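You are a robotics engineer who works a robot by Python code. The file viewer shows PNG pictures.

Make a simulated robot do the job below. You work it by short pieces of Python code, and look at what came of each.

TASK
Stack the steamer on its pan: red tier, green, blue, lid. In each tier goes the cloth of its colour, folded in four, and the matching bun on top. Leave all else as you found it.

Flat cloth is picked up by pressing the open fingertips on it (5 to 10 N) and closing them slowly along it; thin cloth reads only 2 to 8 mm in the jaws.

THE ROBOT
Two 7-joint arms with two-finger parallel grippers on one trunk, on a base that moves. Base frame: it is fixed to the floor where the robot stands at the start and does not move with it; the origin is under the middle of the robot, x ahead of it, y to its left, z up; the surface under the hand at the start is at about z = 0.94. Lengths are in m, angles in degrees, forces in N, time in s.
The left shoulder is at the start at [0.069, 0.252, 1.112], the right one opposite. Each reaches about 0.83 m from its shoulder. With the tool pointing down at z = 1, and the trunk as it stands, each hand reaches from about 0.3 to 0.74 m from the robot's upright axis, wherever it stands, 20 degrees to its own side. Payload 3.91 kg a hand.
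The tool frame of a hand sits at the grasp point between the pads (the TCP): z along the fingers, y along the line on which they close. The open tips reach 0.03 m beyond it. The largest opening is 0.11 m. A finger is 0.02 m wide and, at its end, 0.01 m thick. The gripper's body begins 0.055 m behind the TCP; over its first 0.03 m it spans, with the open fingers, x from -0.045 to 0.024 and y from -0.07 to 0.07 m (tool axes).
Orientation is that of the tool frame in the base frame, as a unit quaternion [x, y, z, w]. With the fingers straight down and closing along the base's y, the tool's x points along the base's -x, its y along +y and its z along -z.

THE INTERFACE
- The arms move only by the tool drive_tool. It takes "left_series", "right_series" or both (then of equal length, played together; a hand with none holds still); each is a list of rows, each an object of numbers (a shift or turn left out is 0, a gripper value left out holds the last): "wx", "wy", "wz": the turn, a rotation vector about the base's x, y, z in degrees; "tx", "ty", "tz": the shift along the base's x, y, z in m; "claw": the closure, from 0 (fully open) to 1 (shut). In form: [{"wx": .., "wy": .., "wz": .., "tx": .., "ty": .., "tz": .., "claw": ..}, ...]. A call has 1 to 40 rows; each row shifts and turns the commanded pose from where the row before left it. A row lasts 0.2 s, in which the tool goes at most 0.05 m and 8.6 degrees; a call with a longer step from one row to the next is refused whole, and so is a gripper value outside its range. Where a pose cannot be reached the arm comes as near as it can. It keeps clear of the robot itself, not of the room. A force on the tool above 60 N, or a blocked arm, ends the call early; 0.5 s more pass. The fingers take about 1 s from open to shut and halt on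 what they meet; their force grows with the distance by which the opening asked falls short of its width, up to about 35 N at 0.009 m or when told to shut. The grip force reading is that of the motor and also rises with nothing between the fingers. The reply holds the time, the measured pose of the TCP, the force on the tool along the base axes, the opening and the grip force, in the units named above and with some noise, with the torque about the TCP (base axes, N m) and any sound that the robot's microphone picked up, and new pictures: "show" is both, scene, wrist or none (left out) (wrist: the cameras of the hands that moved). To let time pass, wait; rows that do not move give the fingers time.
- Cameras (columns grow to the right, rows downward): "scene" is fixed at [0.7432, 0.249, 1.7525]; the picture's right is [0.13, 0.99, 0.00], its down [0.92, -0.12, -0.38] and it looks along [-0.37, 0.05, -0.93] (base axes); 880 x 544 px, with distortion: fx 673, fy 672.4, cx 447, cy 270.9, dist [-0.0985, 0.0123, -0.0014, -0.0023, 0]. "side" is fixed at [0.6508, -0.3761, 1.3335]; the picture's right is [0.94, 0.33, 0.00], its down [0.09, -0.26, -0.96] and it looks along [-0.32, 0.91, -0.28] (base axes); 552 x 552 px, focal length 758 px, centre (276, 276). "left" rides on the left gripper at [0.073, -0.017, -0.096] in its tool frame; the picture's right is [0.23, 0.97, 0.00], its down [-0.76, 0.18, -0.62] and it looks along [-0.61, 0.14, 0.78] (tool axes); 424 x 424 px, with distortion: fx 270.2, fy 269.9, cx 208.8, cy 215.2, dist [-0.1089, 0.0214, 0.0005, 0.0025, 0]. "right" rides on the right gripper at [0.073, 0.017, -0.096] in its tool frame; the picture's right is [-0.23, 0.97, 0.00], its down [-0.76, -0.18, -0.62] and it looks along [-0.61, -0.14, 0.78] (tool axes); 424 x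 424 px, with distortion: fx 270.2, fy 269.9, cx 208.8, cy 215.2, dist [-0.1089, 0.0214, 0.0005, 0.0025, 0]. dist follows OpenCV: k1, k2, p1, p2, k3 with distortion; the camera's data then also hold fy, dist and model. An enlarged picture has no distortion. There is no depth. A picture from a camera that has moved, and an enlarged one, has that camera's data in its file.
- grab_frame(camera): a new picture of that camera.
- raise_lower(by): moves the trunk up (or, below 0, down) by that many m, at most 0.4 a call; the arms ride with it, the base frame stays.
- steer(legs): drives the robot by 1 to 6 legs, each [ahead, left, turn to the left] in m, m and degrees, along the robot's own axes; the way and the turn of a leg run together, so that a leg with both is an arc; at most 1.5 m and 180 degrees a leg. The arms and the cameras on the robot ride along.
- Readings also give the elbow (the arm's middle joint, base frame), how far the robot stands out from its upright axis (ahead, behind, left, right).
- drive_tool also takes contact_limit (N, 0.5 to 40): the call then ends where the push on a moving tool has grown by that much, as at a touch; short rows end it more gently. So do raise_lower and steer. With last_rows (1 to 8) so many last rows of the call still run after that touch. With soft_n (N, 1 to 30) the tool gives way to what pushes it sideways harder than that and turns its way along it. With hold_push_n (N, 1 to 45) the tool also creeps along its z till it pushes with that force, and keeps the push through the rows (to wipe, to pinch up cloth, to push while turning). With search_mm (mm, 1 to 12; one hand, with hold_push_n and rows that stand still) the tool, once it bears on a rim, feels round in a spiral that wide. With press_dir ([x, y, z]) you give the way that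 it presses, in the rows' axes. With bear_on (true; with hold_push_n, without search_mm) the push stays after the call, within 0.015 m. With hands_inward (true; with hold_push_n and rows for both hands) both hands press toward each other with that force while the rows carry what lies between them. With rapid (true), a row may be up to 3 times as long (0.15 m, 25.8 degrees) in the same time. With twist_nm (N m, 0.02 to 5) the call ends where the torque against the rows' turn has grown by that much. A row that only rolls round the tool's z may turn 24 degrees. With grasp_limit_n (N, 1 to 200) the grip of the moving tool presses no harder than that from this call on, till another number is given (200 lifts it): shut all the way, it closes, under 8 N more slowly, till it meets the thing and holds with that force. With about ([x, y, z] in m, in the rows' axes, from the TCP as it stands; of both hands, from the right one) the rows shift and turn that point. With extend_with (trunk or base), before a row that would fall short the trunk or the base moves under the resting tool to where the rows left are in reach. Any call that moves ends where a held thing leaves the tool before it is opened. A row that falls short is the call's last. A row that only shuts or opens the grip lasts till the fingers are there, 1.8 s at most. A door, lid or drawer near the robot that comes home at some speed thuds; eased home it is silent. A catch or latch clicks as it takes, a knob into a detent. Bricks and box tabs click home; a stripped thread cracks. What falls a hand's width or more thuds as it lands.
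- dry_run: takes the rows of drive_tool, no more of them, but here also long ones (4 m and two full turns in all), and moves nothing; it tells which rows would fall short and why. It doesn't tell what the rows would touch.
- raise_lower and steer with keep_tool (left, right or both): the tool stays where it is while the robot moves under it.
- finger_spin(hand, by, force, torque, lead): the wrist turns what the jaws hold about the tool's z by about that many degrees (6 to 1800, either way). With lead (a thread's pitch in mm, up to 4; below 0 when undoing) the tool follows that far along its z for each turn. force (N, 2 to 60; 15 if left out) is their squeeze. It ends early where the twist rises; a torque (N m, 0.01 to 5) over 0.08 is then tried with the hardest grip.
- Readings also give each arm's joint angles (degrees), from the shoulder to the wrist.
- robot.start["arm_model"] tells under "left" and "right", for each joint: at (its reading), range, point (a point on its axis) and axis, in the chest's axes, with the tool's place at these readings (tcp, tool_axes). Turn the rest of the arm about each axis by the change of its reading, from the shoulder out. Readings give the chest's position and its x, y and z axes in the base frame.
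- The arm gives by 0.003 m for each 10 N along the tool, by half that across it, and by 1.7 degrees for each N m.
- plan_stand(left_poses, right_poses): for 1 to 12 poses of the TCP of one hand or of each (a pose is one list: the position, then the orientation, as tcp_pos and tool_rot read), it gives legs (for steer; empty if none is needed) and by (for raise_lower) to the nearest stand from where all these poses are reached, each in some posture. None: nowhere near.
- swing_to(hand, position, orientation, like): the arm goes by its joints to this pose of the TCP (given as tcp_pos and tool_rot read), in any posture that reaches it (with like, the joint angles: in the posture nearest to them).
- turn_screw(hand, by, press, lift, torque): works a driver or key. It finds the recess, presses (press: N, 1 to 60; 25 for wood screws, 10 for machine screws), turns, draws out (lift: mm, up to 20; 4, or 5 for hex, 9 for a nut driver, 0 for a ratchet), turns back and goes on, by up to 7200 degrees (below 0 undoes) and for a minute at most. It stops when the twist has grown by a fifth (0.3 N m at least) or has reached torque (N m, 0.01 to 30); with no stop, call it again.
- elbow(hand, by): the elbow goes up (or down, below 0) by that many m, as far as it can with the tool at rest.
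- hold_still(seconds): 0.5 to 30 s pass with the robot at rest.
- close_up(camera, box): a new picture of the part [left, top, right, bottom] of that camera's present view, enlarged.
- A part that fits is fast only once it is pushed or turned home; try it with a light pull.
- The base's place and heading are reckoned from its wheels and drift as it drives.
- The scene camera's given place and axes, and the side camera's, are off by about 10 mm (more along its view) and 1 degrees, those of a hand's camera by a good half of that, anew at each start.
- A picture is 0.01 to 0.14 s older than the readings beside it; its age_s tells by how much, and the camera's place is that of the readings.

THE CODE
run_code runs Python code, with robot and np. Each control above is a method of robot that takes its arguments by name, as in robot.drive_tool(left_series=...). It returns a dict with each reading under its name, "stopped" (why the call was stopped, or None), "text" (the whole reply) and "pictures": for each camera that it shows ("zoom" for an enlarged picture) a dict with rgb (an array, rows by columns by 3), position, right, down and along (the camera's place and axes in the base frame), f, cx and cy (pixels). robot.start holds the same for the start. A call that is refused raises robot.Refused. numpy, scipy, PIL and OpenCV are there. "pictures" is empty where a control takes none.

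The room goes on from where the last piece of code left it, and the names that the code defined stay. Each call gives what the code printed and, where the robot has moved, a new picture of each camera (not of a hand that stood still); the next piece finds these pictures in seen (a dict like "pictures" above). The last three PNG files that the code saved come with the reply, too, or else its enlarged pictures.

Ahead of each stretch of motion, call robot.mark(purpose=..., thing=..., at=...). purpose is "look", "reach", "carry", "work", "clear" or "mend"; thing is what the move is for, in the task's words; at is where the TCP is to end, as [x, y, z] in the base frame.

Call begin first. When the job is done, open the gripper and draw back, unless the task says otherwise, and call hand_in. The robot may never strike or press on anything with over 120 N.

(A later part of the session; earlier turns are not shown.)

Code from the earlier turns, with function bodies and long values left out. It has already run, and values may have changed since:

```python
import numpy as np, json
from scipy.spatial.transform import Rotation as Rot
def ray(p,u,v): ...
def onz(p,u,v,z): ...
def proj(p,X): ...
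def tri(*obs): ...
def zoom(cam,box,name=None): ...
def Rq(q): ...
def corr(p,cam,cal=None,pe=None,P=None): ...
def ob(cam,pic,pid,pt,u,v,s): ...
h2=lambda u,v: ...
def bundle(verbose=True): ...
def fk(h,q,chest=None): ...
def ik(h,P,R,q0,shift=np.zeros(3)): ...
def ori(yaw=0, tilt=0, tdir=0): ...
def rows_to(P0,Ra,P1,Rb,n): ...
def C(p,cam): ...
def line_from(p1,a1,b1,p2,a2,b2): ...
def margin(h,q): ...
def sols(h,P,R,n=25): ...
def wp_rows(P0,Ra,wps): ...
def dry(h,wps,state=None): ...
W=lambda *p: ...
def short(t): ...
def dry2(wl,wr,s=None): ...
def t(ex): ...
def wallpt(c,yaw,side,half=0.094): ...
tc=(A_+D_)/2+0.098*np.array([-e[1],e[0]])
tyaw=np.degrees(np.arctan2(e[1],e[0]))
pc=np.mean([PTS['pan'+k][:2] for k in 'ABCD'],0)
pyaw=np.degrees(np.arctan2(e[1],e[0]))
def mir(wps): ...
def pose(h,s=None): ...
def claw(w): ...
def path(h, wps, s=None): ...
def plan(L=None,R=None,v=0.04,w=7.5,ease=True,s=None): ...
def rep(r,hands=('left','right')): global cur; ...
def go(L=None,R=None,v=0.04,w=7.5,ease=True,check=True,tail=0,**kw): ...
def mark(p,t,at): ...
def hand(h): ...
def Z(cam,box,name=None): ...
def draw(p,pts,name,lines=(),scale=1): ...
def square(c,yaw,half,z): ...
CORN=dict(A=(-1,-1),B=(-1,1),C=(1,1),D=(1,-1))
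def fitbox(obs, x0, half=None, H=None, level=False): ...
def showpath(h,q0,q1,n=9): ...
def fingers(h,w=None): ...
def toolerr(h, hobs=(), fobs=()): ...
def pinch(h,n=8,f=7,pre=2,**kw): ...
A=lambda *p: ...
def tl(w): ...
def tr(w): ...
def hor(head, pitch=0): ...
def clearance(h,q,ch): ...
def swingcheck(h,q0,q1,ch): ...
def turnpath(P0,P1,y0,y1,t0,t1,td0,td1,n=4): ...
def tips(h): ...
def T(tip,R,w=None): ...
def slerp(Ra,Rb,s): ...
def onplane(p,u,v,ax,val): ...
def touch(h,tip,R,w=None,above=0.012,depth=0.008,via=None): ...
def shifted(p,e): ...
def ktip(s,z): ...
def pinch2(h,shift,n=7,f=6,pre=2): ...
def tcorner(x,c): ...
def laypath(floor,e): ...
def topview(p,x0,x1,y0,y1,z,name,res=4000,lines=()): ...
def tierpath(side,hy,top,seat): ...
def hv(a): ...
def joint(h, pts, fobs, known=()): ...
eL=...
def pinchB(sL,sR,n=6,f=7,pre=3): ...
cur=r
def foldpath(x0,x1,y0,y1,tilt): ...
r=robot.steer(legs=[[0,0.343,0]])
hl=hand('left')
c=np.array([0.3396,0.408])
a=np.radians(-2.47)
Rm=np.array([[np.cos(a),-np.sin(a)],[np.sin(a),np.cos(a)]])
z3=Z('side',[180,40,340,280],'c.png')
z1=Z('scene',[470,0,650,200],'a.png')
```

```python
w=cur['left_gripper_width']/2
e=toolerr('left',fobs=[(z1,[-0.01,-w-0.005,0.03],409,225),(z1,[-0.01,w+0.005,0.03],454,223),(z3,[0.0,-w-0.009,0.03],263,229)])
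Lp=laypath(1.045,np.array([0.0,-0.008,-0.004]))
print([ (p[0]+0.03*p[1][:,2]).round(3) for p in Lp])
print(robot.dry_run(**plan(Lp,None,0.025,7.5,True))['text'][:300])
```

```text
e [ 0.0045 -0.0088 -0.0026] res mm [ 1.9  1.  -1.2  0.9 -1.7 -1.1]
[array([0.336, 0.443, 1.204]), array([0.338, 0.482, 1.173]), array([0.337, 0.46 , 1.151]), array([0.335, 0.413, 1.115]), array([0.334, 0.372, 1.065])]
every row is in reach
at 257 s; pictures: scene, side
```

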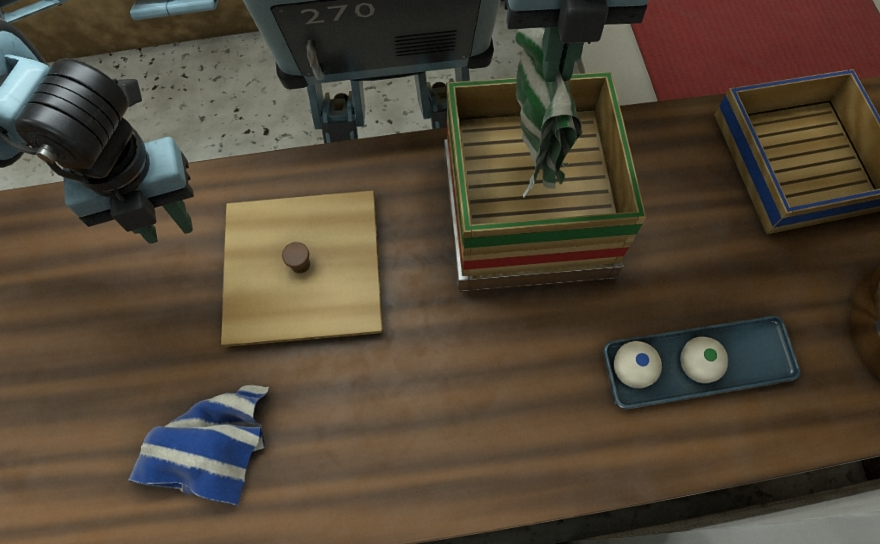

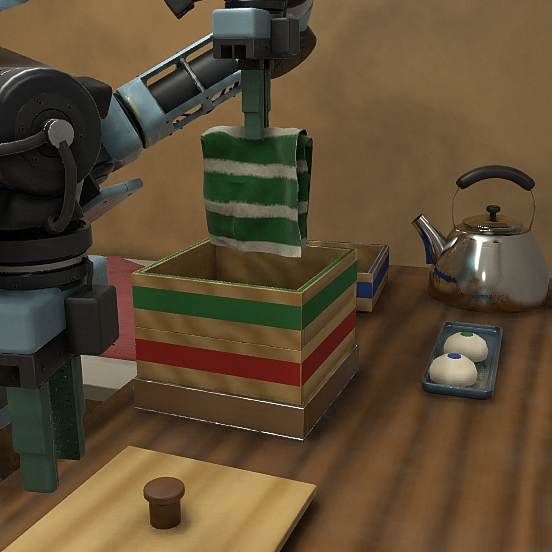

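```python
eL=np.array([0.005,-0.009,-0.003])
Lp=laypath(1.045,eL-np.array([0.002,0,0]))
mark('carry','green cloth',Lp[-1][0])
r=go(L=Lp,v=0.02,show='both')
z1=Z('scene',[440,40,660,240],'a.png')
```

```text
t 260.2 stopped None
left [0.3308 0.3686 1.0927] yaw -2.6 z [ 0.004  0.175 -0.985] w 0.0027 g 35.1 F [0.1, 0.4, -0.1] T [-0.05, 0.0, 0.0] q [ 133.   29. -100.  126.  -71.   90.  -89.]
  | left joints allow a turn about the tool's z of: [90.0, -280.0]
  | robot x, y, heading: [-0.0, 0.2503, -0.4]
at 260 s; pictures: scene, left, side, a.png
```

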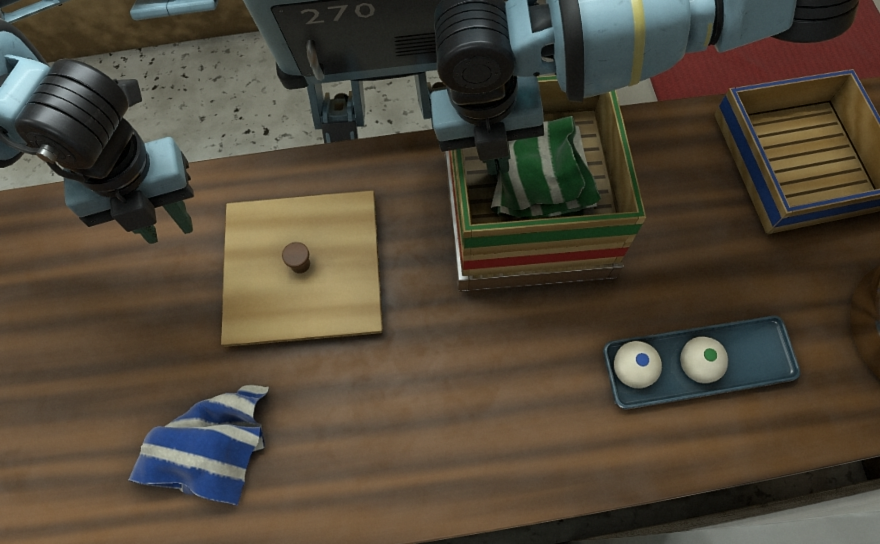

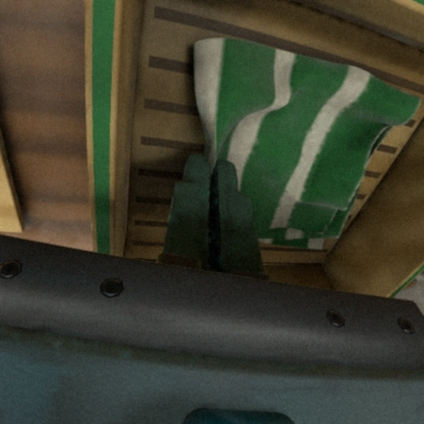

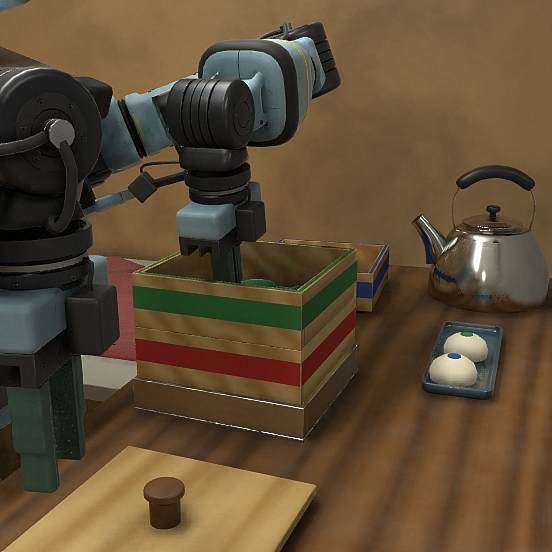

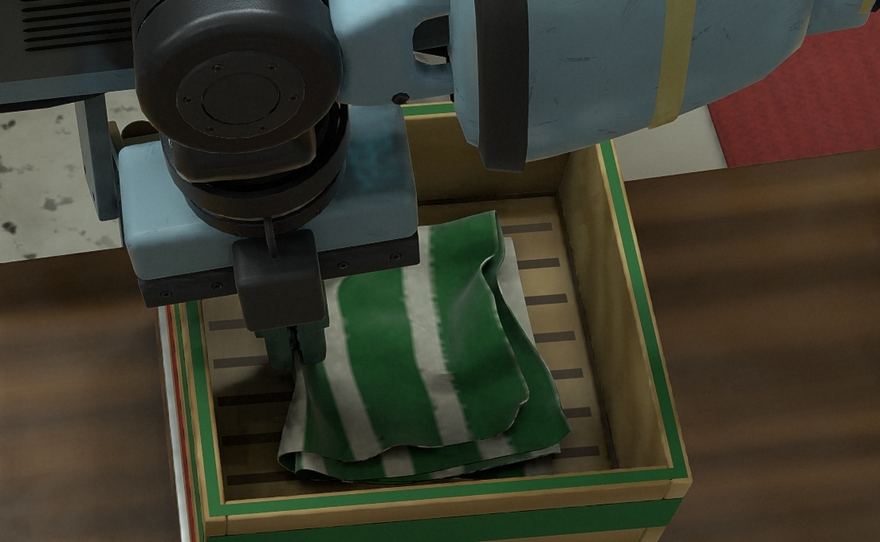

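```python
tp=tips('left')
mark('clear','green cloth',tp+[0,0,0.11])
r=robot.drive_tool(left_series=[dict(tz=-0.006),dict(claw=claw(0.026))]);rep(r,['left'])
Lp=[T(tp+[0,-0.002,0.035],ori(-2.6,7,87.4)),T(tp+[0.005,0.005,0.085],ori(0,2,87.4))]
go(L=Lp,v=0.03,ease=True)
mark('reach','green bun',[0.568,0.592,1.045])
Lp=[T([0.43,0.47,1.15],ori(18),0.066),T([0.54,0.572,1.085],ori(36),0.066),T([0.568,0.592,1.015],ori(42),0.066)]
r=go(L=Lp,v=0.042,show='both')
print(cur['left_elbow'])
hl=hand('left');z2=Z('left',[110,40,330,260],'b.png');z1=Z('scene',[440,40,660,240],'a.png')
```

```text
t 260.9 stopped None
left [0.3308 0.3689 1.0875] yaw -2.6 z [ 0.004  0.177 -0.984] w 0.0259 g 0.1 F [0.0, 0.3, -0.1] T [-0.05, 0.0, 0.01] q [ 132.   29. -101.  127.  -72.   89.  -89.]
  | left joints allow a turn about the tool's z of: [80.0, -280.0]
  | robot x, y, heading: [-0.0, 0.2502, -0.4]
t 262.4 stopped None
left [0.336  0.378  1.1782] yaw 0.0 z [ 0.008  0.026 -1.   ] w 0.0259 g 0.1 F [0.0, 0.1, 0.0] T [-0.01, -0.02, 0.0] q [138.  37. -92. 123. -61.  92. -94.]
  | left joints allow a turn about the tool's z of: [80.0, -280.0]
  | robot x, y, heading: [-0.0, 0.2503, -0.4]
t 264.8 stopped None
left [0.5681 0.5917 1.0443] yaw 41.8 z [-0.003 -0.003 -1.   ] w 0.0659 g 0.1 F [0.3, 0.3, 0.1] T [-0.05, 0.03, 0.0] q [ 120.   46. -105.   77.  -80.   86. -108.]
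  | left joints allow a turn about the tool's z of: [60.0, -280.0]
  | robot x, y, heading: [-0.0, 0.2502, -0.4]
[0.289, 0.721, 1.2532]
at 265 s; pictures: scene, left, side, b.png, a.png
```

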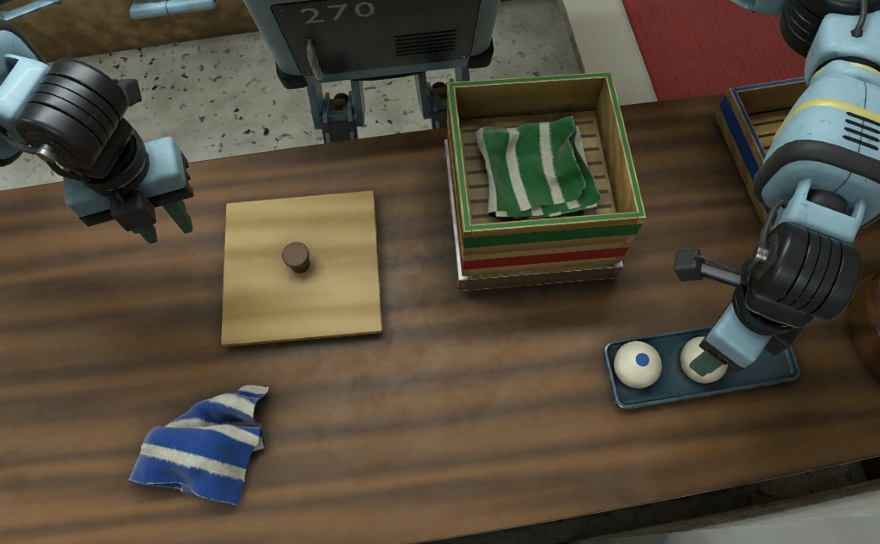

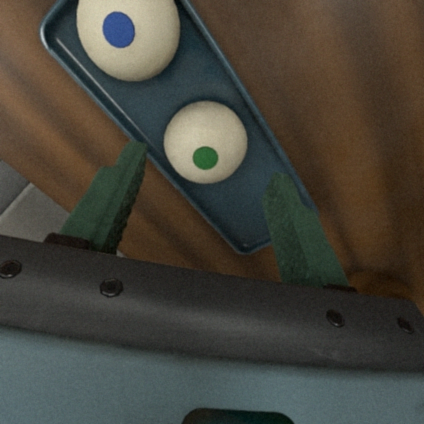

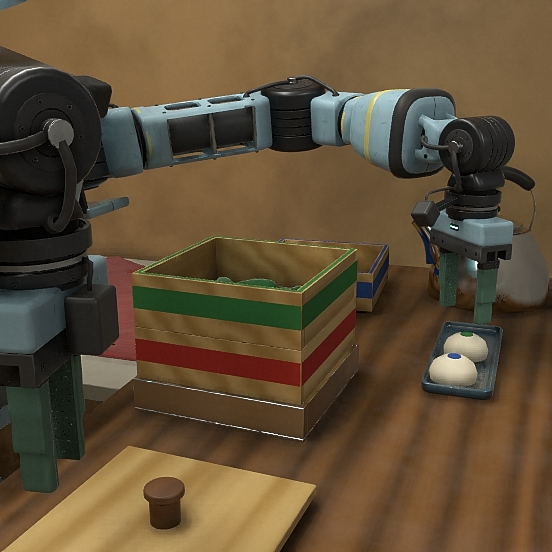

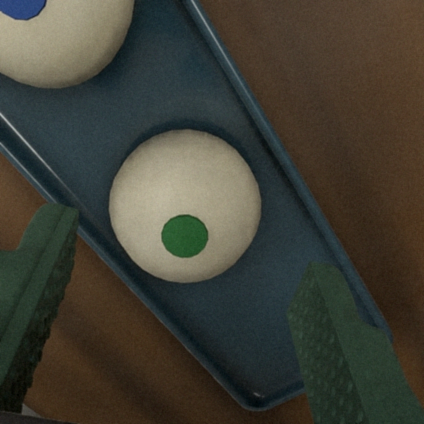

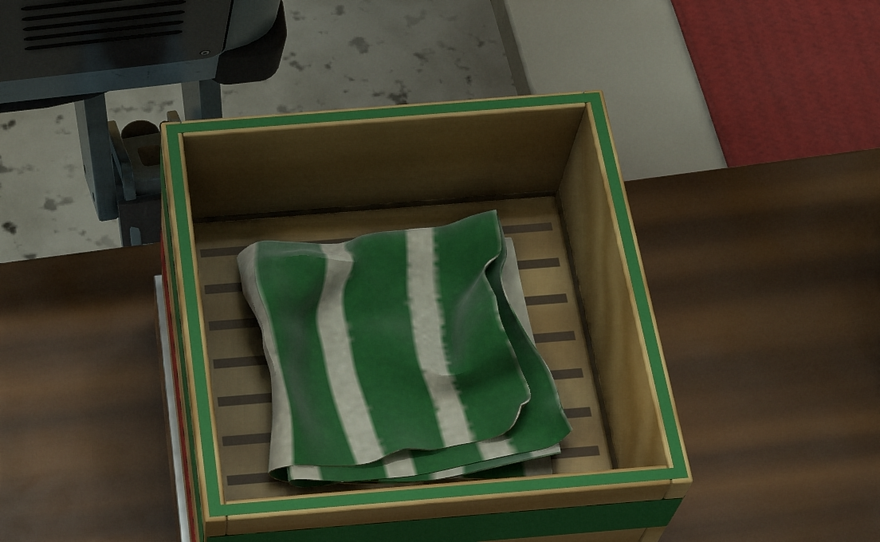

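```python
print('dot',onz(z2,185,236,0.9855).round(4))
print('centre',onz(z2,185,205,0.964).round(4))
print('blue dot',onz(hl,119,30,0.9855).round(4))
for uv in [(0,125),(110,258),(240,402),(190,0),(300,180),(380,325)]: print(onz(z2,*uv,0.958).round(4))
print([np.round(f[:4],4) for f in fingers('left')])
print('cloth',[onz(z1,*uv,1.052).round(3) for uv in [(240,248),(497,211),(570,435),(272,475)]])
```

```text
dot [0.5725 0.5951 0.9855]
centre [0.5716 0.5934 0.964 ]
blue dot [0.5672 0.5131 0.9855]
[0.6098 0.5345 0.958 ]
[0.6123 0.5967 0.958 ]
[0.6117 0.7014 0.958 ]
[0.5343 0.5426 0.958 ]
[0.5318 0.6118 0.958 ]
[0.532  0.6943 0.958 ]
[array([[0.5535, 0.6228, 1.0142],
       [0.5386, 0.6095, 1.0143],
       [0.5319, 0.6169, 1.0143],
       [0.5468, 0.6303, 1.0142]]), array([[0.5974, 0.5737, 1.0143],
       [0.5825, 0.5604, 1.0144],
       [0.5892, 0.5529, 1.0144],
       [0.6041, 0.5663, 1.0143]])]
cloth [array([0.271, 0.347, 1.052]), array([0.266, 0.468, 1.052]), array([0.387, 0.476, 1.052]), array([0.389, 0.342, 1.052])]
at 265 s; pictures: none, as the robot has not moved
```

```python
mark('reach','green bun',[0.572,0.594,0.985])
go(L=[T([0.572,0.594,0.99],ori(42)),T([0.572,0.594,0.955],ori(42))],v=0.016)
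mark('work','green bun',[0.572,0.594,0.985])
r=robot.drive_tool(left_series=[dict(claw=1.0)],grasp_limit_n=4,show='wrist');rep(r,['left'])
```

```text
t 266.2 stopped None
left [0.5719 0.5941 0.9851] yaw 41.8 z [-0.003  0.007 -1.   ] w 0.0659 g 0.0 F [0.1, 0.3, -0.1] T [-0.03, 0.01, 0.01] q [ 114.   45. -106.   76.  -83.   80. -108.]
  | left joints allow a turn about the tool's z of: [60.0, -280.0]
  | robot x, y, heading: [-0.0, 0.2502, -0.4]
t 267.5 stopped None
left [0.5719 0.594  0.9852] yaw 41.8 z [-0.003  0.007 -1.   ] w 0.0537 g 5.1 F [0.2, 0.0, 0.0] T [-0.01, 0.02, 0.01] q [ 114.   45. -106.   76.  -83.   80. -108.]
  | left joints allow a turn about the tool's z of: [60.0, -280.0]
  | robot x, y, heading: [-0.0, 0.2502, -0.4]
at 267 s; pictures: scene, left, side
```

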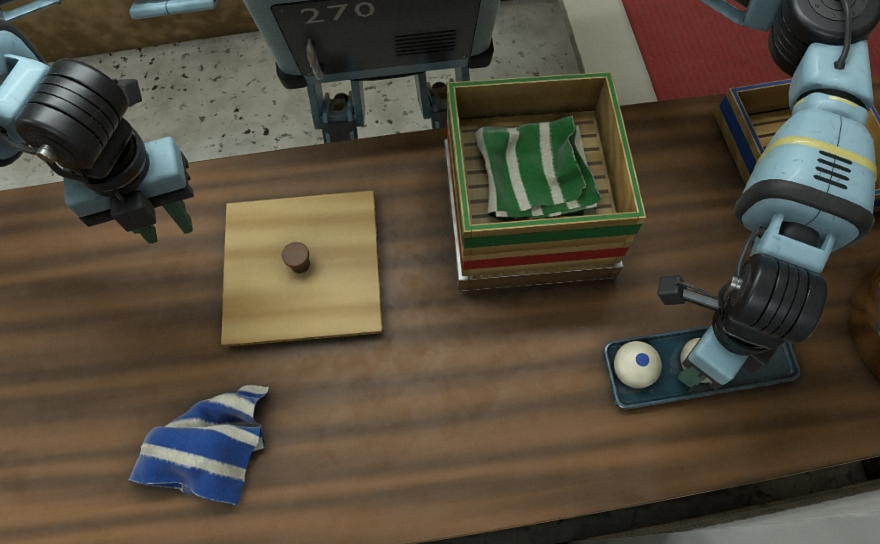

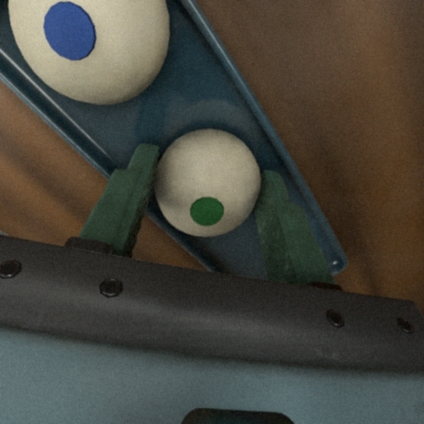

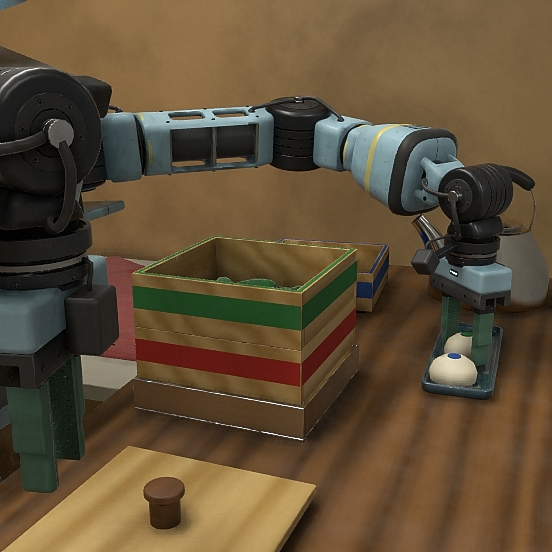

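```python
mark('carry','green bun',[0.331,0.417,1.0875])
Lp=[T([0.571,0.593,1.0],ori(42)),T([0.545,0.572,1.09],ori(38)),T([0.47,0.515,1.145],ori(28)),T([0.36,0.436,1.14],ori(14)),T([0.331,0.417,1.10],ori(10)),T([0.331,0.417,1.068],ori(10))]
r=go(L=Lp,v=0.033,show='wrist')
r=robot.drive_tool(left_series=[dict(tz=-0.0035) for _ in range(3)],contact_limit=2.0,show='both');rep(r,['left']);print(tips('left'))
z1=Z('scene',[440,40,660,240],'a.png')
```

```text
t 271.1 stopped None
left [0.3305 0.4172 1.0979] yaw 10.0 z [ 0.002 -0.004 -1.   ] w 0.0494 g 3.4 F [0.0, 0.3, -0.6] T [-0.03, -0.01, 0.01] q [132.  46. -99. 133. -72.  85. -85.]
  | left joints allow a turn about the tool's z of: [90.0, -270.0]
  | robot x, y, heading: [-0.0, 0.2502, -0.4]
t 272.1 stopped None
left [0.3308 0.417  1.0872] yaw 10.1 z [ 0.002 -0.004 -1.   ] w 0.0494 g 3.2 F [-0.1, 0.3, -0.4] T [-0.04, -0.01, 0.01] q [ 131.   46. -100.  133.  -74.   84.  -85.]
  | left joints allow a turn about the tool's z of: [90.0, -270.0]
  | robot x, y, heading: [-0.0, 0.2502, -0.4]
[0.3309 0.4169 1.0572]
at 272 s; pictures: scene, left, side, a.png
```

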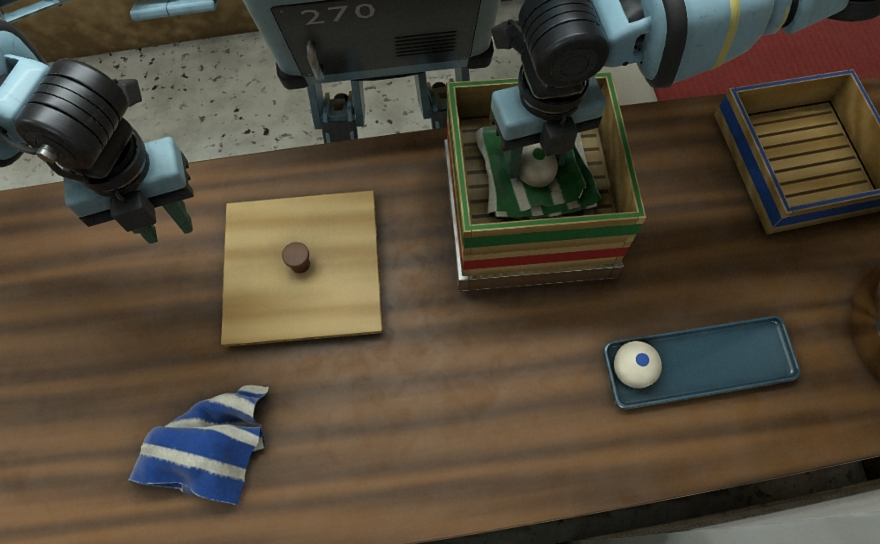

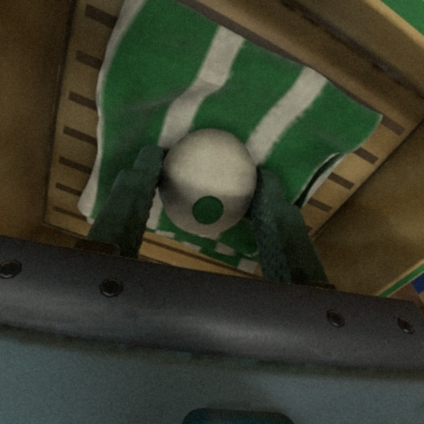

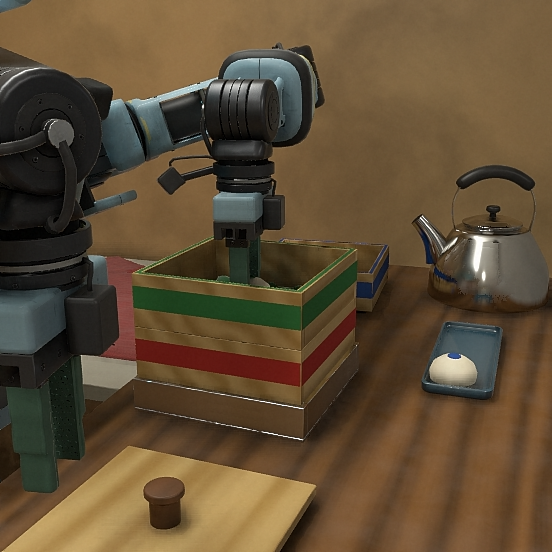

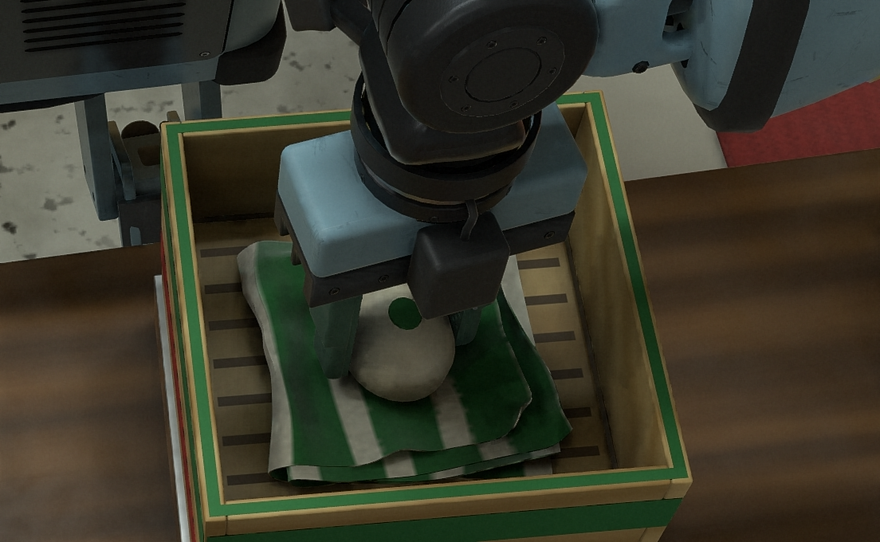

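```python
print(tc,tyaw,pc,pyaw)
mark('clear','green bun',[0.331,0.42,1.165])
r=robot.drive_tool(left_series=[dict(claw=claw(0.068))]);rep(r,['left'])
g=wallpt(tc,tyaw,-90,0.093)-eL[:2];print(g)
Lp=[T([0.331,0.418,1.10],ori(10)),T([0.331,0.425,1.135],ori(10))]
go(L=Lp,v=0.03)
mark('reach','blue tier',[*g,1.065])
Lp=[T([0.325,0.53,1.145],ori(8),0.04),T([0.315,0.68,1.09],ori(5),0.04),T([*g,1.035],ori(tyaw),0.04)]
r=go(L=Lp,v=0.042,show='both',grasp_limit_n=200)
print(cur['left_elbow'])
hl=hand('left');z1=Z('scene',[440,40,660,240],'a.png');z2=Z('scene',[680,40,880,250],'b.png')
```

```text
[0.3102 0.8113] 4.467188245446919 [0.3403 0.4083] -2.6441286545101628
t 272.7 stopped None
left [0.3308 0.417  1.0872] yaw 10.1 z [ 0.002 -0.004 -1.   ] w 0.0675 g 0.0 F [-0.1, 0.3, 0.0] T [-0.04, -0.02, 0.01] q [ 131.   46. -100.  133.  -74.   84.  -85.]
  | left joints allow a turn about the tool's z of: [90.0, -270.0]
  | robot x, y, heading: [-0.0, 0.2502, -0.4]
[0.3124 0.7275]
t 274.1 stopped None
left [0.3304 0.4251 1.1652] yaw 9.9 z [-0.004 -0.004 -1.   ] w 0.0675 g 0.0 F [0.0, 0.4, -0.2] T [-0.05, 0.0, 0.01] q [138.  47. -93. 128. -62.  92. -89.]
  | left joints allow a turn about the tool's z of: [90.0, -270.0]
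  | robot x, y, heading: [-0.0, 0.2502, -0.4]
t 277.1 stopped None
left [0.3129 0.7275 1.0647] yaw 4.9 z [ 0.002  0.002 -1.   ] w 0.0405 g 0.0 F [-0.2, 0.3, 0.0] T [-0.04, -0.03, 0.01] q [ 125.   97.  -95.  124.  -86.  100. -148.]
  | left joints allow a turn about the tool's z of: [20.0, -320.0]
  | robot x, y, heading: [-0.0, 0.2502, -0.4]
[0.0302, 0.8369, 1.1971]
at 277 s; pictures: scene, left, side, a.png, b.png
```

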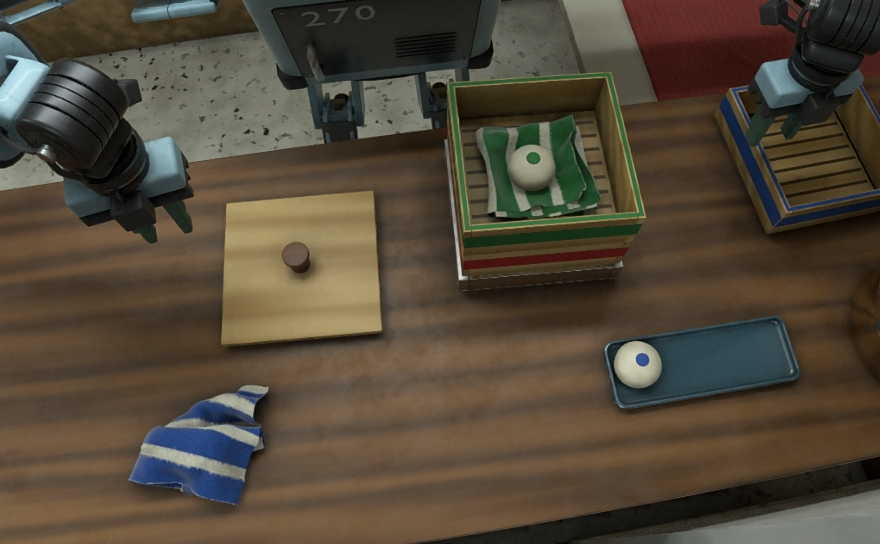

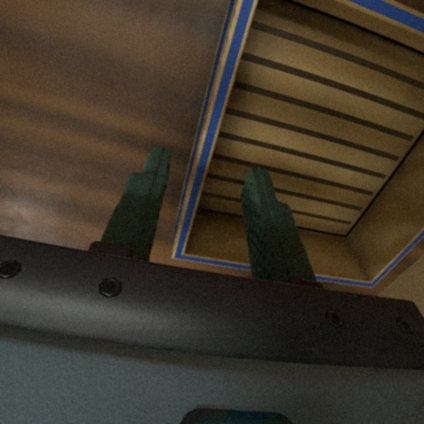

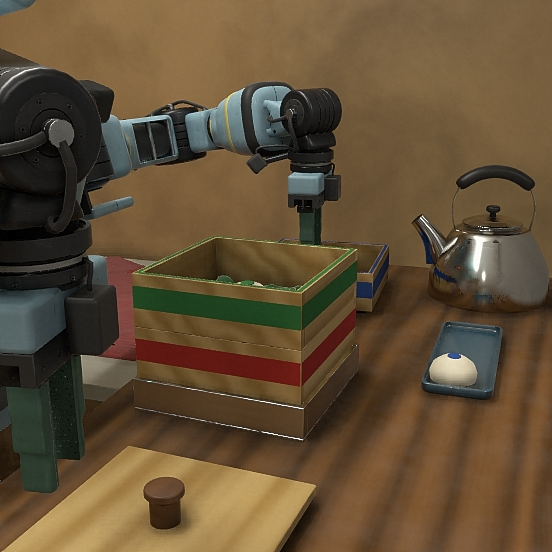

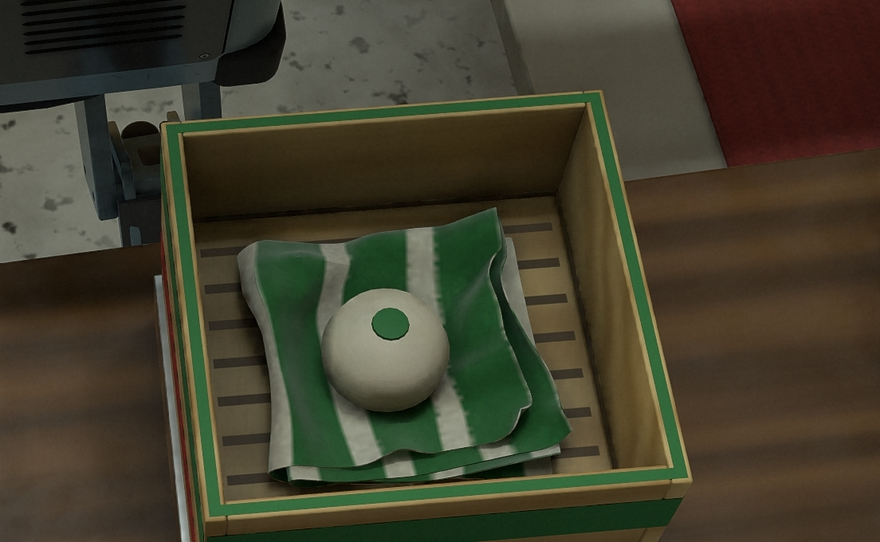

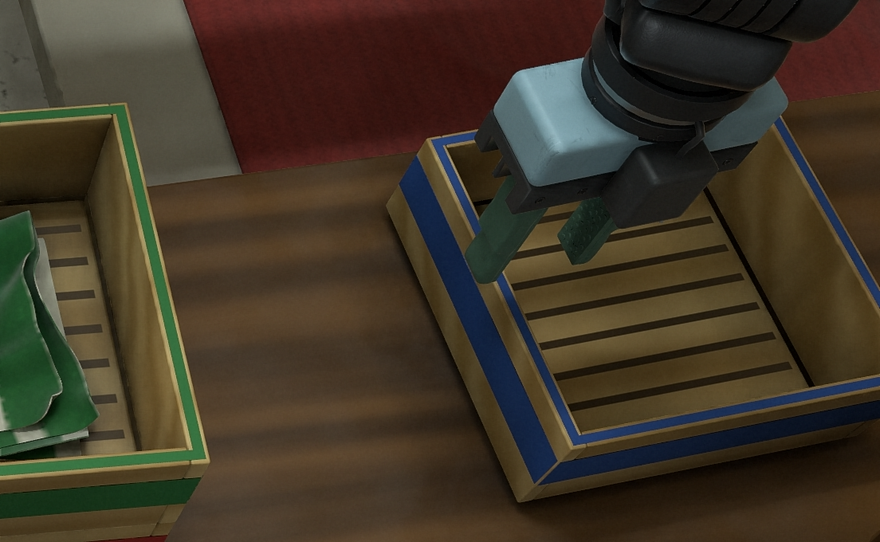

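```python
z2=Z('left',[140,0,420,290],'b.png')
zt=1.016
P=[onz(hl,*uv,zt) for uv in [(247,3),(222,90),(200,170),(179,254),(372,284)]]
for p in P: print(p.round(4))
d=P[3]-P[0];print(np.degrees(np.arctan2(d[1],d[0])),np.linalg.norm(P[4]-P[3]))
print(np.degrees(np.arctan2(*(P[4]-P[3])[[1,0]])))
```

```text
[0.2366 0.7195 1.016 ]
[0.2752 0.7221 1.016 ]
[0.3228 0.7255 1.016 ]
[0.3983 0.7321 1.016 ]
[0.3832 0.9067 1.016 ]
4.451748819962302 0.17530038361653233
94.93074269245172
at 277 s; pictures: b.png
```

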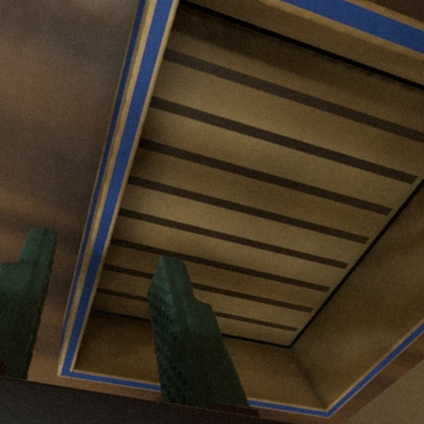

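```python
for zt in (1.016,1.010):
    P=[onz(z2,*uv,zt) for uv in [(162,2),(115,190),(67,372),(328,412),(300,3),(422,39)]]
    print([p.round(4)[:2] for p in P],np.linalg.norm(P[3]-P[2]))
zs=Z('scene',[680,40,880,250],'a.png')
Q=[onz(zs,*uv,1.013) for uv in [(436,143),(577,440),(776,118)]]
print([q.round(4) for q in Q],np.linalg.norm(Q[1]-Q[0]))
w=cur['left_gripper_width']/2
print(proj(zs,np.array(fingers('left')[0][:4])+eL),proj(zs,np.array(fingers('left')[1][:4])+eL))
draw(zs,[],'a.png',[np.array(f)+eL for f in fingers('left')])
```

```text
[array([0.2324, 0.7187]), array([0.2899, 0.7241]), array([0.4   , 0.7328]), array([0.3825, 0.9058]), array([0.2194, 0.7582]), array([0.2143, 0.8003])] 0.1738942735240094
[array([0.2319, 0.7193]), array([0.2918, 0.7249]), array([0.4065, 0.734 ]), array([0.3883, 0.9142]), array([0.2184, 0.7605]), array([0.213 , 0.8043])] 0.18120190467798522
[array([0.2241, 0.7101, 1.013 ]), array([0.4113, 0.7249, 1.013 ]), array([0.2332, 0.9005, 1.013 ])] 0.18770324086711118
[[566.5625 273.7366]
 [550.4823 241.9069]
 [568.5054 238.319 ]
 [584.7334 270.085 ]] [[492.6053 288.5987]
 [477.1298 256.5093]
 [458.929  260.1326]
 [474.2536 292.2866]]
at 277 s; pictures: a.png
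```

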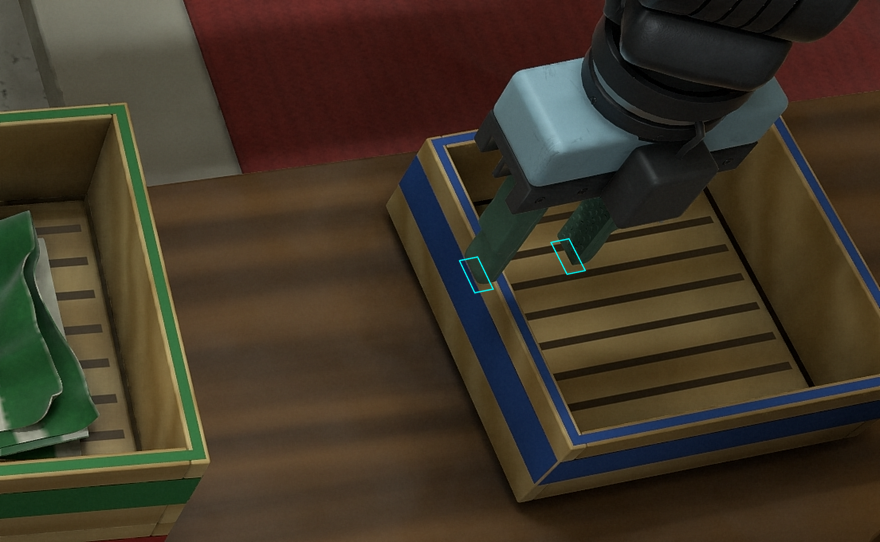

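```python
g=np.array([0.316,0.7272])
mark('reach','blue tier',[*g,1.005])
go(L=[(np.array([*g,1.04]),ori(4.5),None),(np.array([*g,1.005]),ori(4.5),None)],v=0.02)
mark('work','blue tier',[*g,1.005])
r=robot.drive_tool(left_series=[dict(claw=1.0)],grasp_limit_n=200);rep(r,['left'])
p=wallpt(np.array([0.3396,0.408]),-2.47,-90,0.0935)-eL[:2];print(p)
Lp=[(np.array([*g,1.04]),ori(4.5),None),(np.array([0.318,0.70,1.12]),ori(3.5),None),(np.array([0.322,0.60,1.195]),ori(1.5),None),(np.array([0.328,0.43,1.205]),ori(-1.5),None),(np.array([*p,1.192]),ori(-2.47),None)]
print(robot.dry_run(**plan(Lp,None,0.033,7.5,True))['text'][:200])
```

```text
t 278.3 stopped None
left [0.3165 0.7272 1.0046] yaw 4.6 z [ 0.002  0.004 -1.   ] w 0.0405 g 0.1 F [0.1, 0.2, 0.0] T [-0.02, 0.01, 0.01] q [ 116.   97. -101.  123.  -92.   89. -149.]
  | left joints allow a turn about the tool's z of: [20.0, -320.0]
  | robot x, y, heading: [-0.0, 0.2502, -0.4]
t 279.1 stopped None
left [0.3166 0.727  1.0059] yaw 4.6 z [ 0.002 -0.004 -1.   ] w 0.0089 g 35.1 F [0.0, 0.4, -0.2] T [-0.29, -0.05, -0.01] q [ 116.   97. -101.  123.  -92.   89. -149.]
  | left joints allow a turn about the tool's z of: [20.0, -320.0]
  | robot x, y, heading: [-0.0, 0.2503, -0.4]
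[0.3306 0.3236]
every row is in reach
at 279 s; pictures: scene, left, side
```

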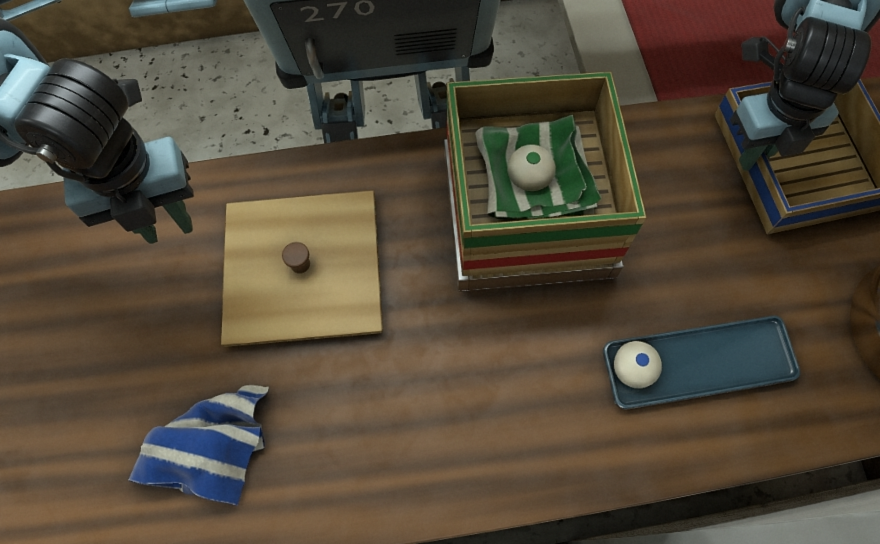

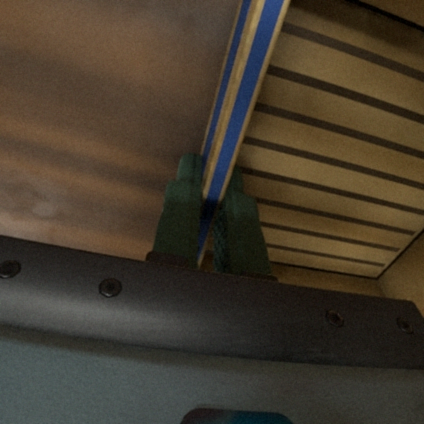

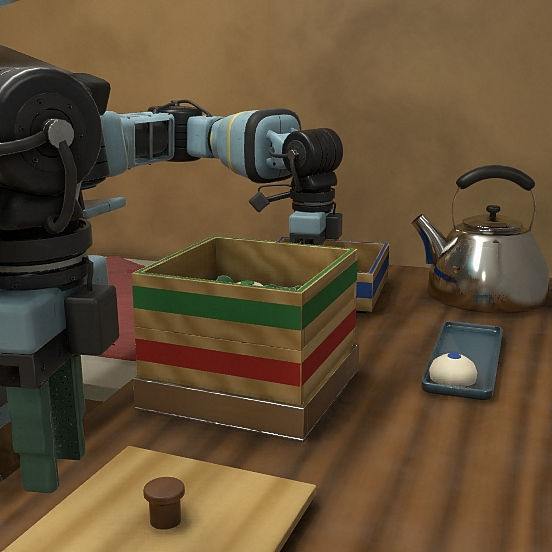

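```python
mark('carry','blue tier',[*p,1.166])
Lp=[(np.array([*g,1.04]),ori(4.5),None),(np.array([0.318,0.70,1.125]),ori(3.5),None),(np.array([0.322,0.60,1.203]),ori(1.5),None),(np.array([0.328,0.43,1.212]),ori(-1.5),None),(np.array([*p,1.198]),ori(-2.47),None)]
r=go(L=Lp,v=0.033,show='both')
zs=Z('scene',[430,10,690,290],'a.png');zd=Z('side',[110,140,390,420],'b.png')
print(CORN)
```

```text
t 283.1 stopped None
left [0.3304 0.3231 1.1976] yaw -2.4 z [ 0.002 -0.    -1.   ] w 0.0089 g 34.7 F [0.0, 0.3, -3.3] T [-0.36, 0.01, 0.01] q [136.  28. -87. 117. -60.  93. -91.]
  | left joints allow a turn about the tool's z of: [90.0, -280.0]
  | robot x, y, heading: [-0.0, 0.2503, -0.4]
{'A': (-1, -1), 'B': (-1, 1), 'C': (1, 1), 'D': (1, -1)}
at 283 s; pictures: scene, left, side, a.png, b.png
```

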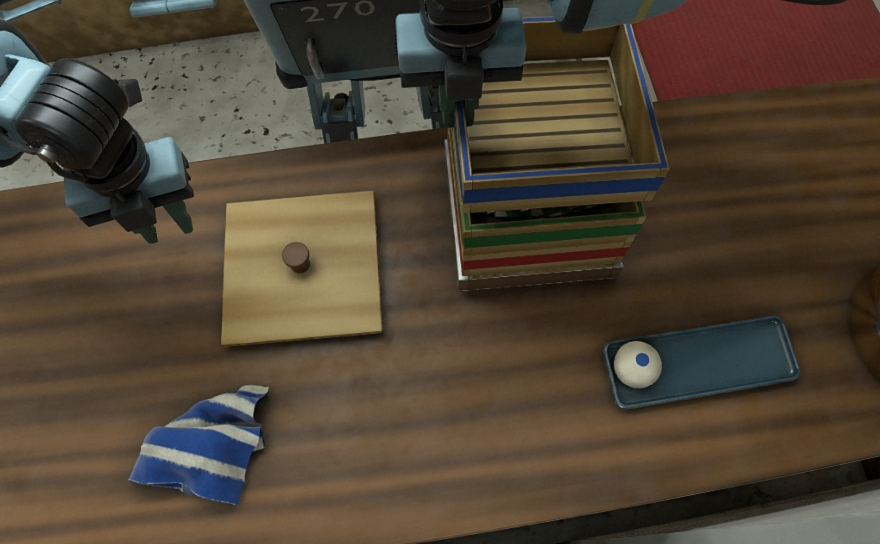

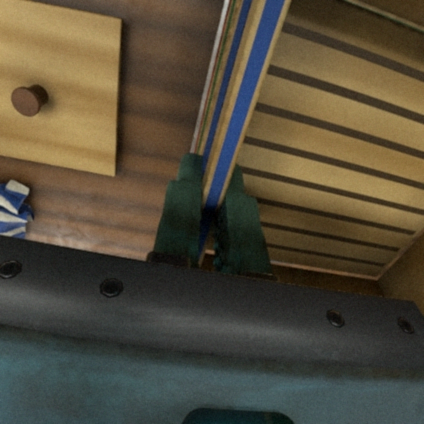

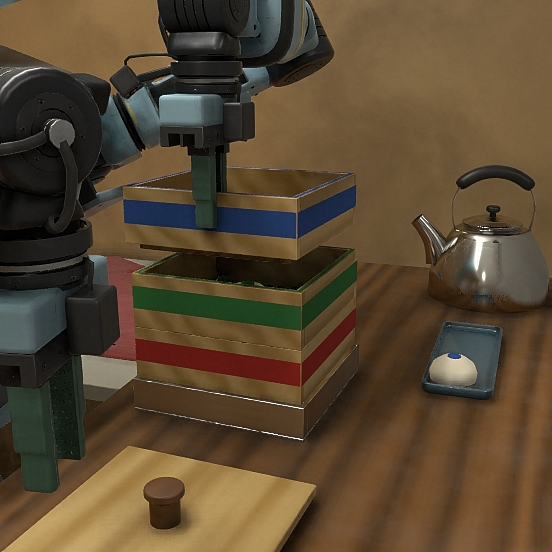

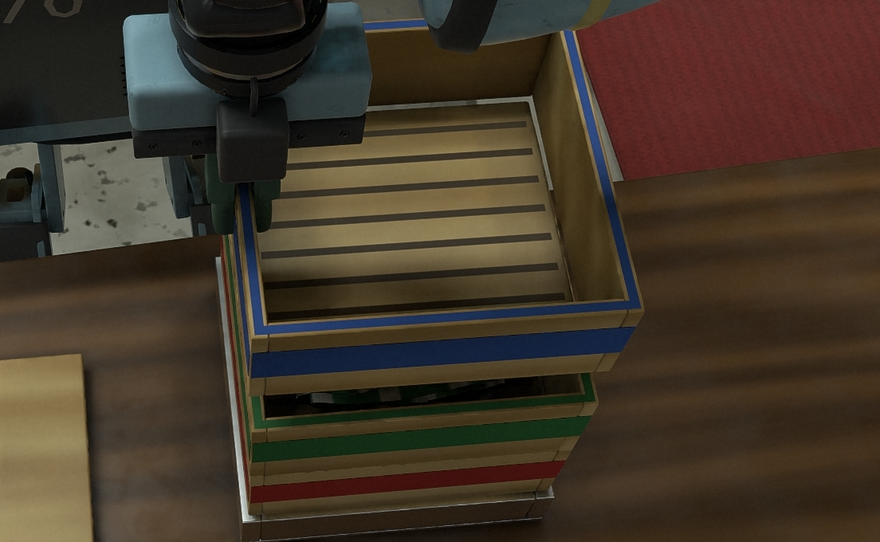

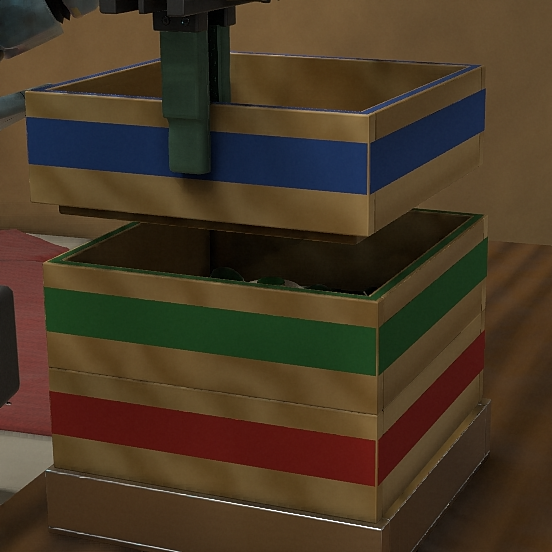

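```python
xb=fitbox([(zd,'A',1,25,92),(zd,'A',0,32,203),(zd,'D',1,369,113),(zd,'D',0,369,236),(zd,'C',1,485,66),(zd,'C',0,483,165),(zs,'D',1,251,337),(zs,'C',1,643,308),(zs,'D',0,251,396),(zs,'C',0,611,370)],[0.34,0.408,1.2,0,0,-2.5,0.098,0.0615],half=0.098)
xg=fitbox([(zd,'A',1,43,262),(zd,'A',0,49,367),(zd,'D',1,377,301),(zd,'D',0,378,414),(zd,'C',1,488,214),(zd,'C',0,485,309),(zs,'D',1,251,431),(zs,'C',1,597,403)],[0.34,0.408,1.106,0,0,-2.5,0.098,0.0615],half=0.098)
def boxl(x):
    R=Rot.from_euler('xyz',x[3:6],degrees=True).as_matrix()
    top=[x[:3]+R@np.array([s[0]*x[6],s[1]*x[6],0]) for s in [CORN[c] for c in 'ABCDA']]
    bot=[x[:3]+R@np.array([s[0]*x[6],s[1]*x[6],-x[7]]) for s in [CORN[c] for c in 'ADC']]
    return [top,bot]+[[top[i],bot[j]] for i,j in((0,0),(3,1),(2,2))]
draw(zd,[],'b.png',boxl(xb)+boxl(xg),scale=1.6);draw(zs,[],'a.png',boxl(xb)+boxl(xg),scale=1.3)
```

```text
fit [ 0.335   0.4074  1.1992 -0.5077 -0.2113 -2.8461  0.098   0.0611] rms 1.19
fit [ 0.3397  0.4076  1.1059  0.0742 -0.0061 -2.6949  0.098   0.0613] rms 0.61
at 283 s; pictures: b.png, a.png
```

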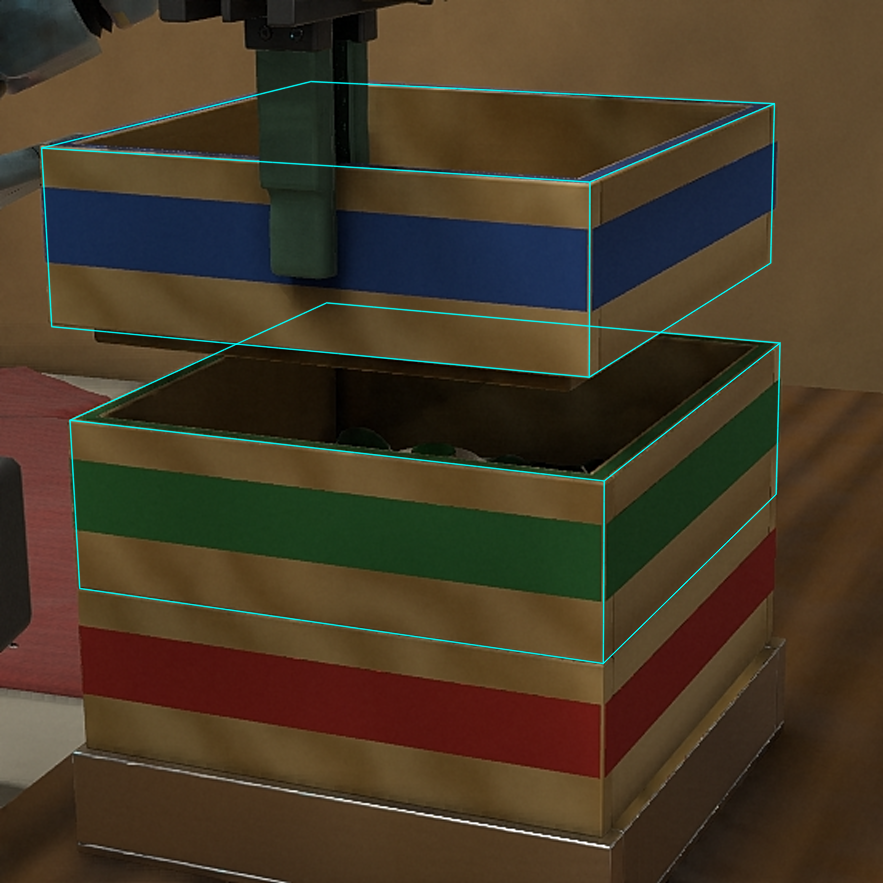

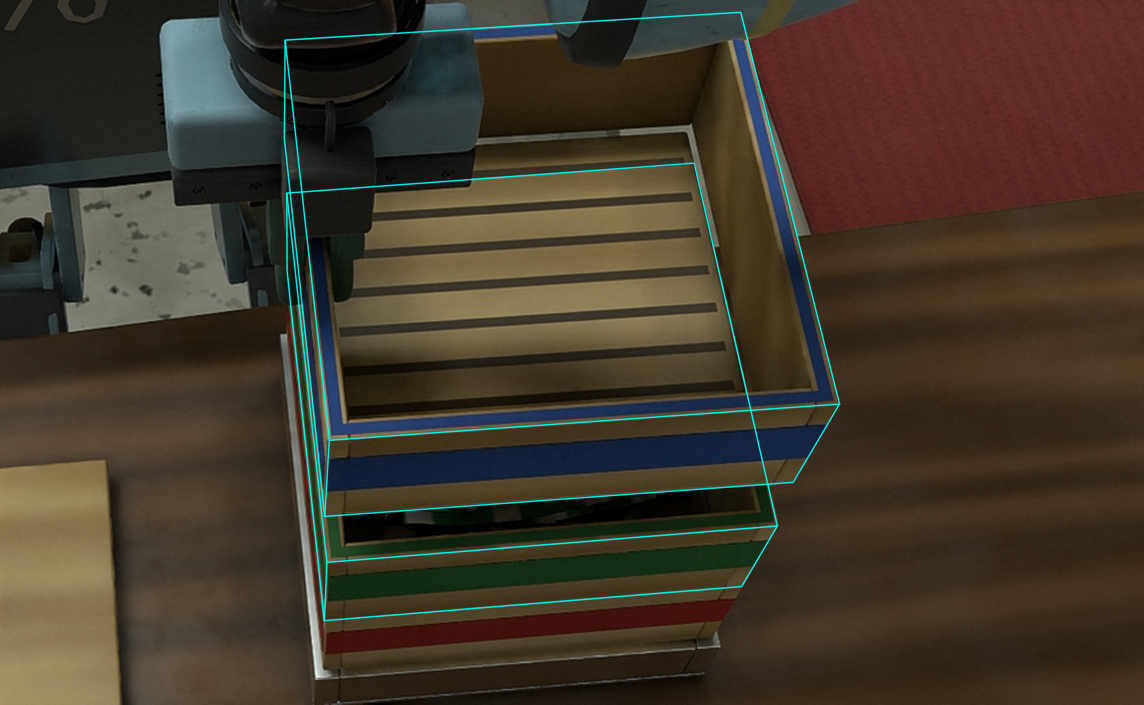

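```python
mark('carry','blue tier',[0.335,0.3235,1.165])
r=robot.drive_tool(left_series=[dict(tx=0.003,ty=0.0002,tz=-0.006,wx=0.3,wz=0.1),dict(tx=0.0015,ty=0.0001,tz=-0.008,wx=0.2,wz=0.05)]);rep(r,['left'])
r=robot.drive_tool(left_series=[dict(tz=-0.004) for _ in range(6)],contact_limit=5,show='both');rep(r,['left'])
zs=Z('scene',[430,10,690,290],'a.png');zd=Z('side',[110,140,390,420],'b.png')
```

```text
t 284.5 stopped None
left [0.335  0.324  1.1836] yaw -2.5 z [-0.004  0.018 -1.   ] w 0.0089 g 34.5 F [-0.3, 0.2, -3.2] T [-0.35, -0.03, 0.01] q [135.  27. -88. 117. -62.  93. -91.]
  | left joints allow a turn about the tool's z of: [90.0, -280.0]
  | robot x, y, heading: [-0.0, 0.2502, -0.4]
t 286.5 stopped stopped in row 6 (left hand): the force on the tool changed by as much as was asked; the commanded pose now lies on the row's line, as far along as the tool got
left [0.3346 0.3238 1.1637] yaw -2.4 z [ 0.     0.018 -1.   ] w 0.0089 g 35.1 F [0.5, 0.1, -2.6] T [-0.33, -0.08, 0.02] q [133.  27. -89. 119. -65.  91. -90.]
  | left joints allow a turn about the tool's z of: [90.0, -280.0]
  | robot x, y, heading: [-0.0, 0.2502, -0.4]
  | stopped in row 6 (left hand): the force on the tool changed by as much as was asked; the commanded pose now lies on the row's line, as far along as the tool got
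at 286 s; pictures: scene, left, side, a.png, b.png
```

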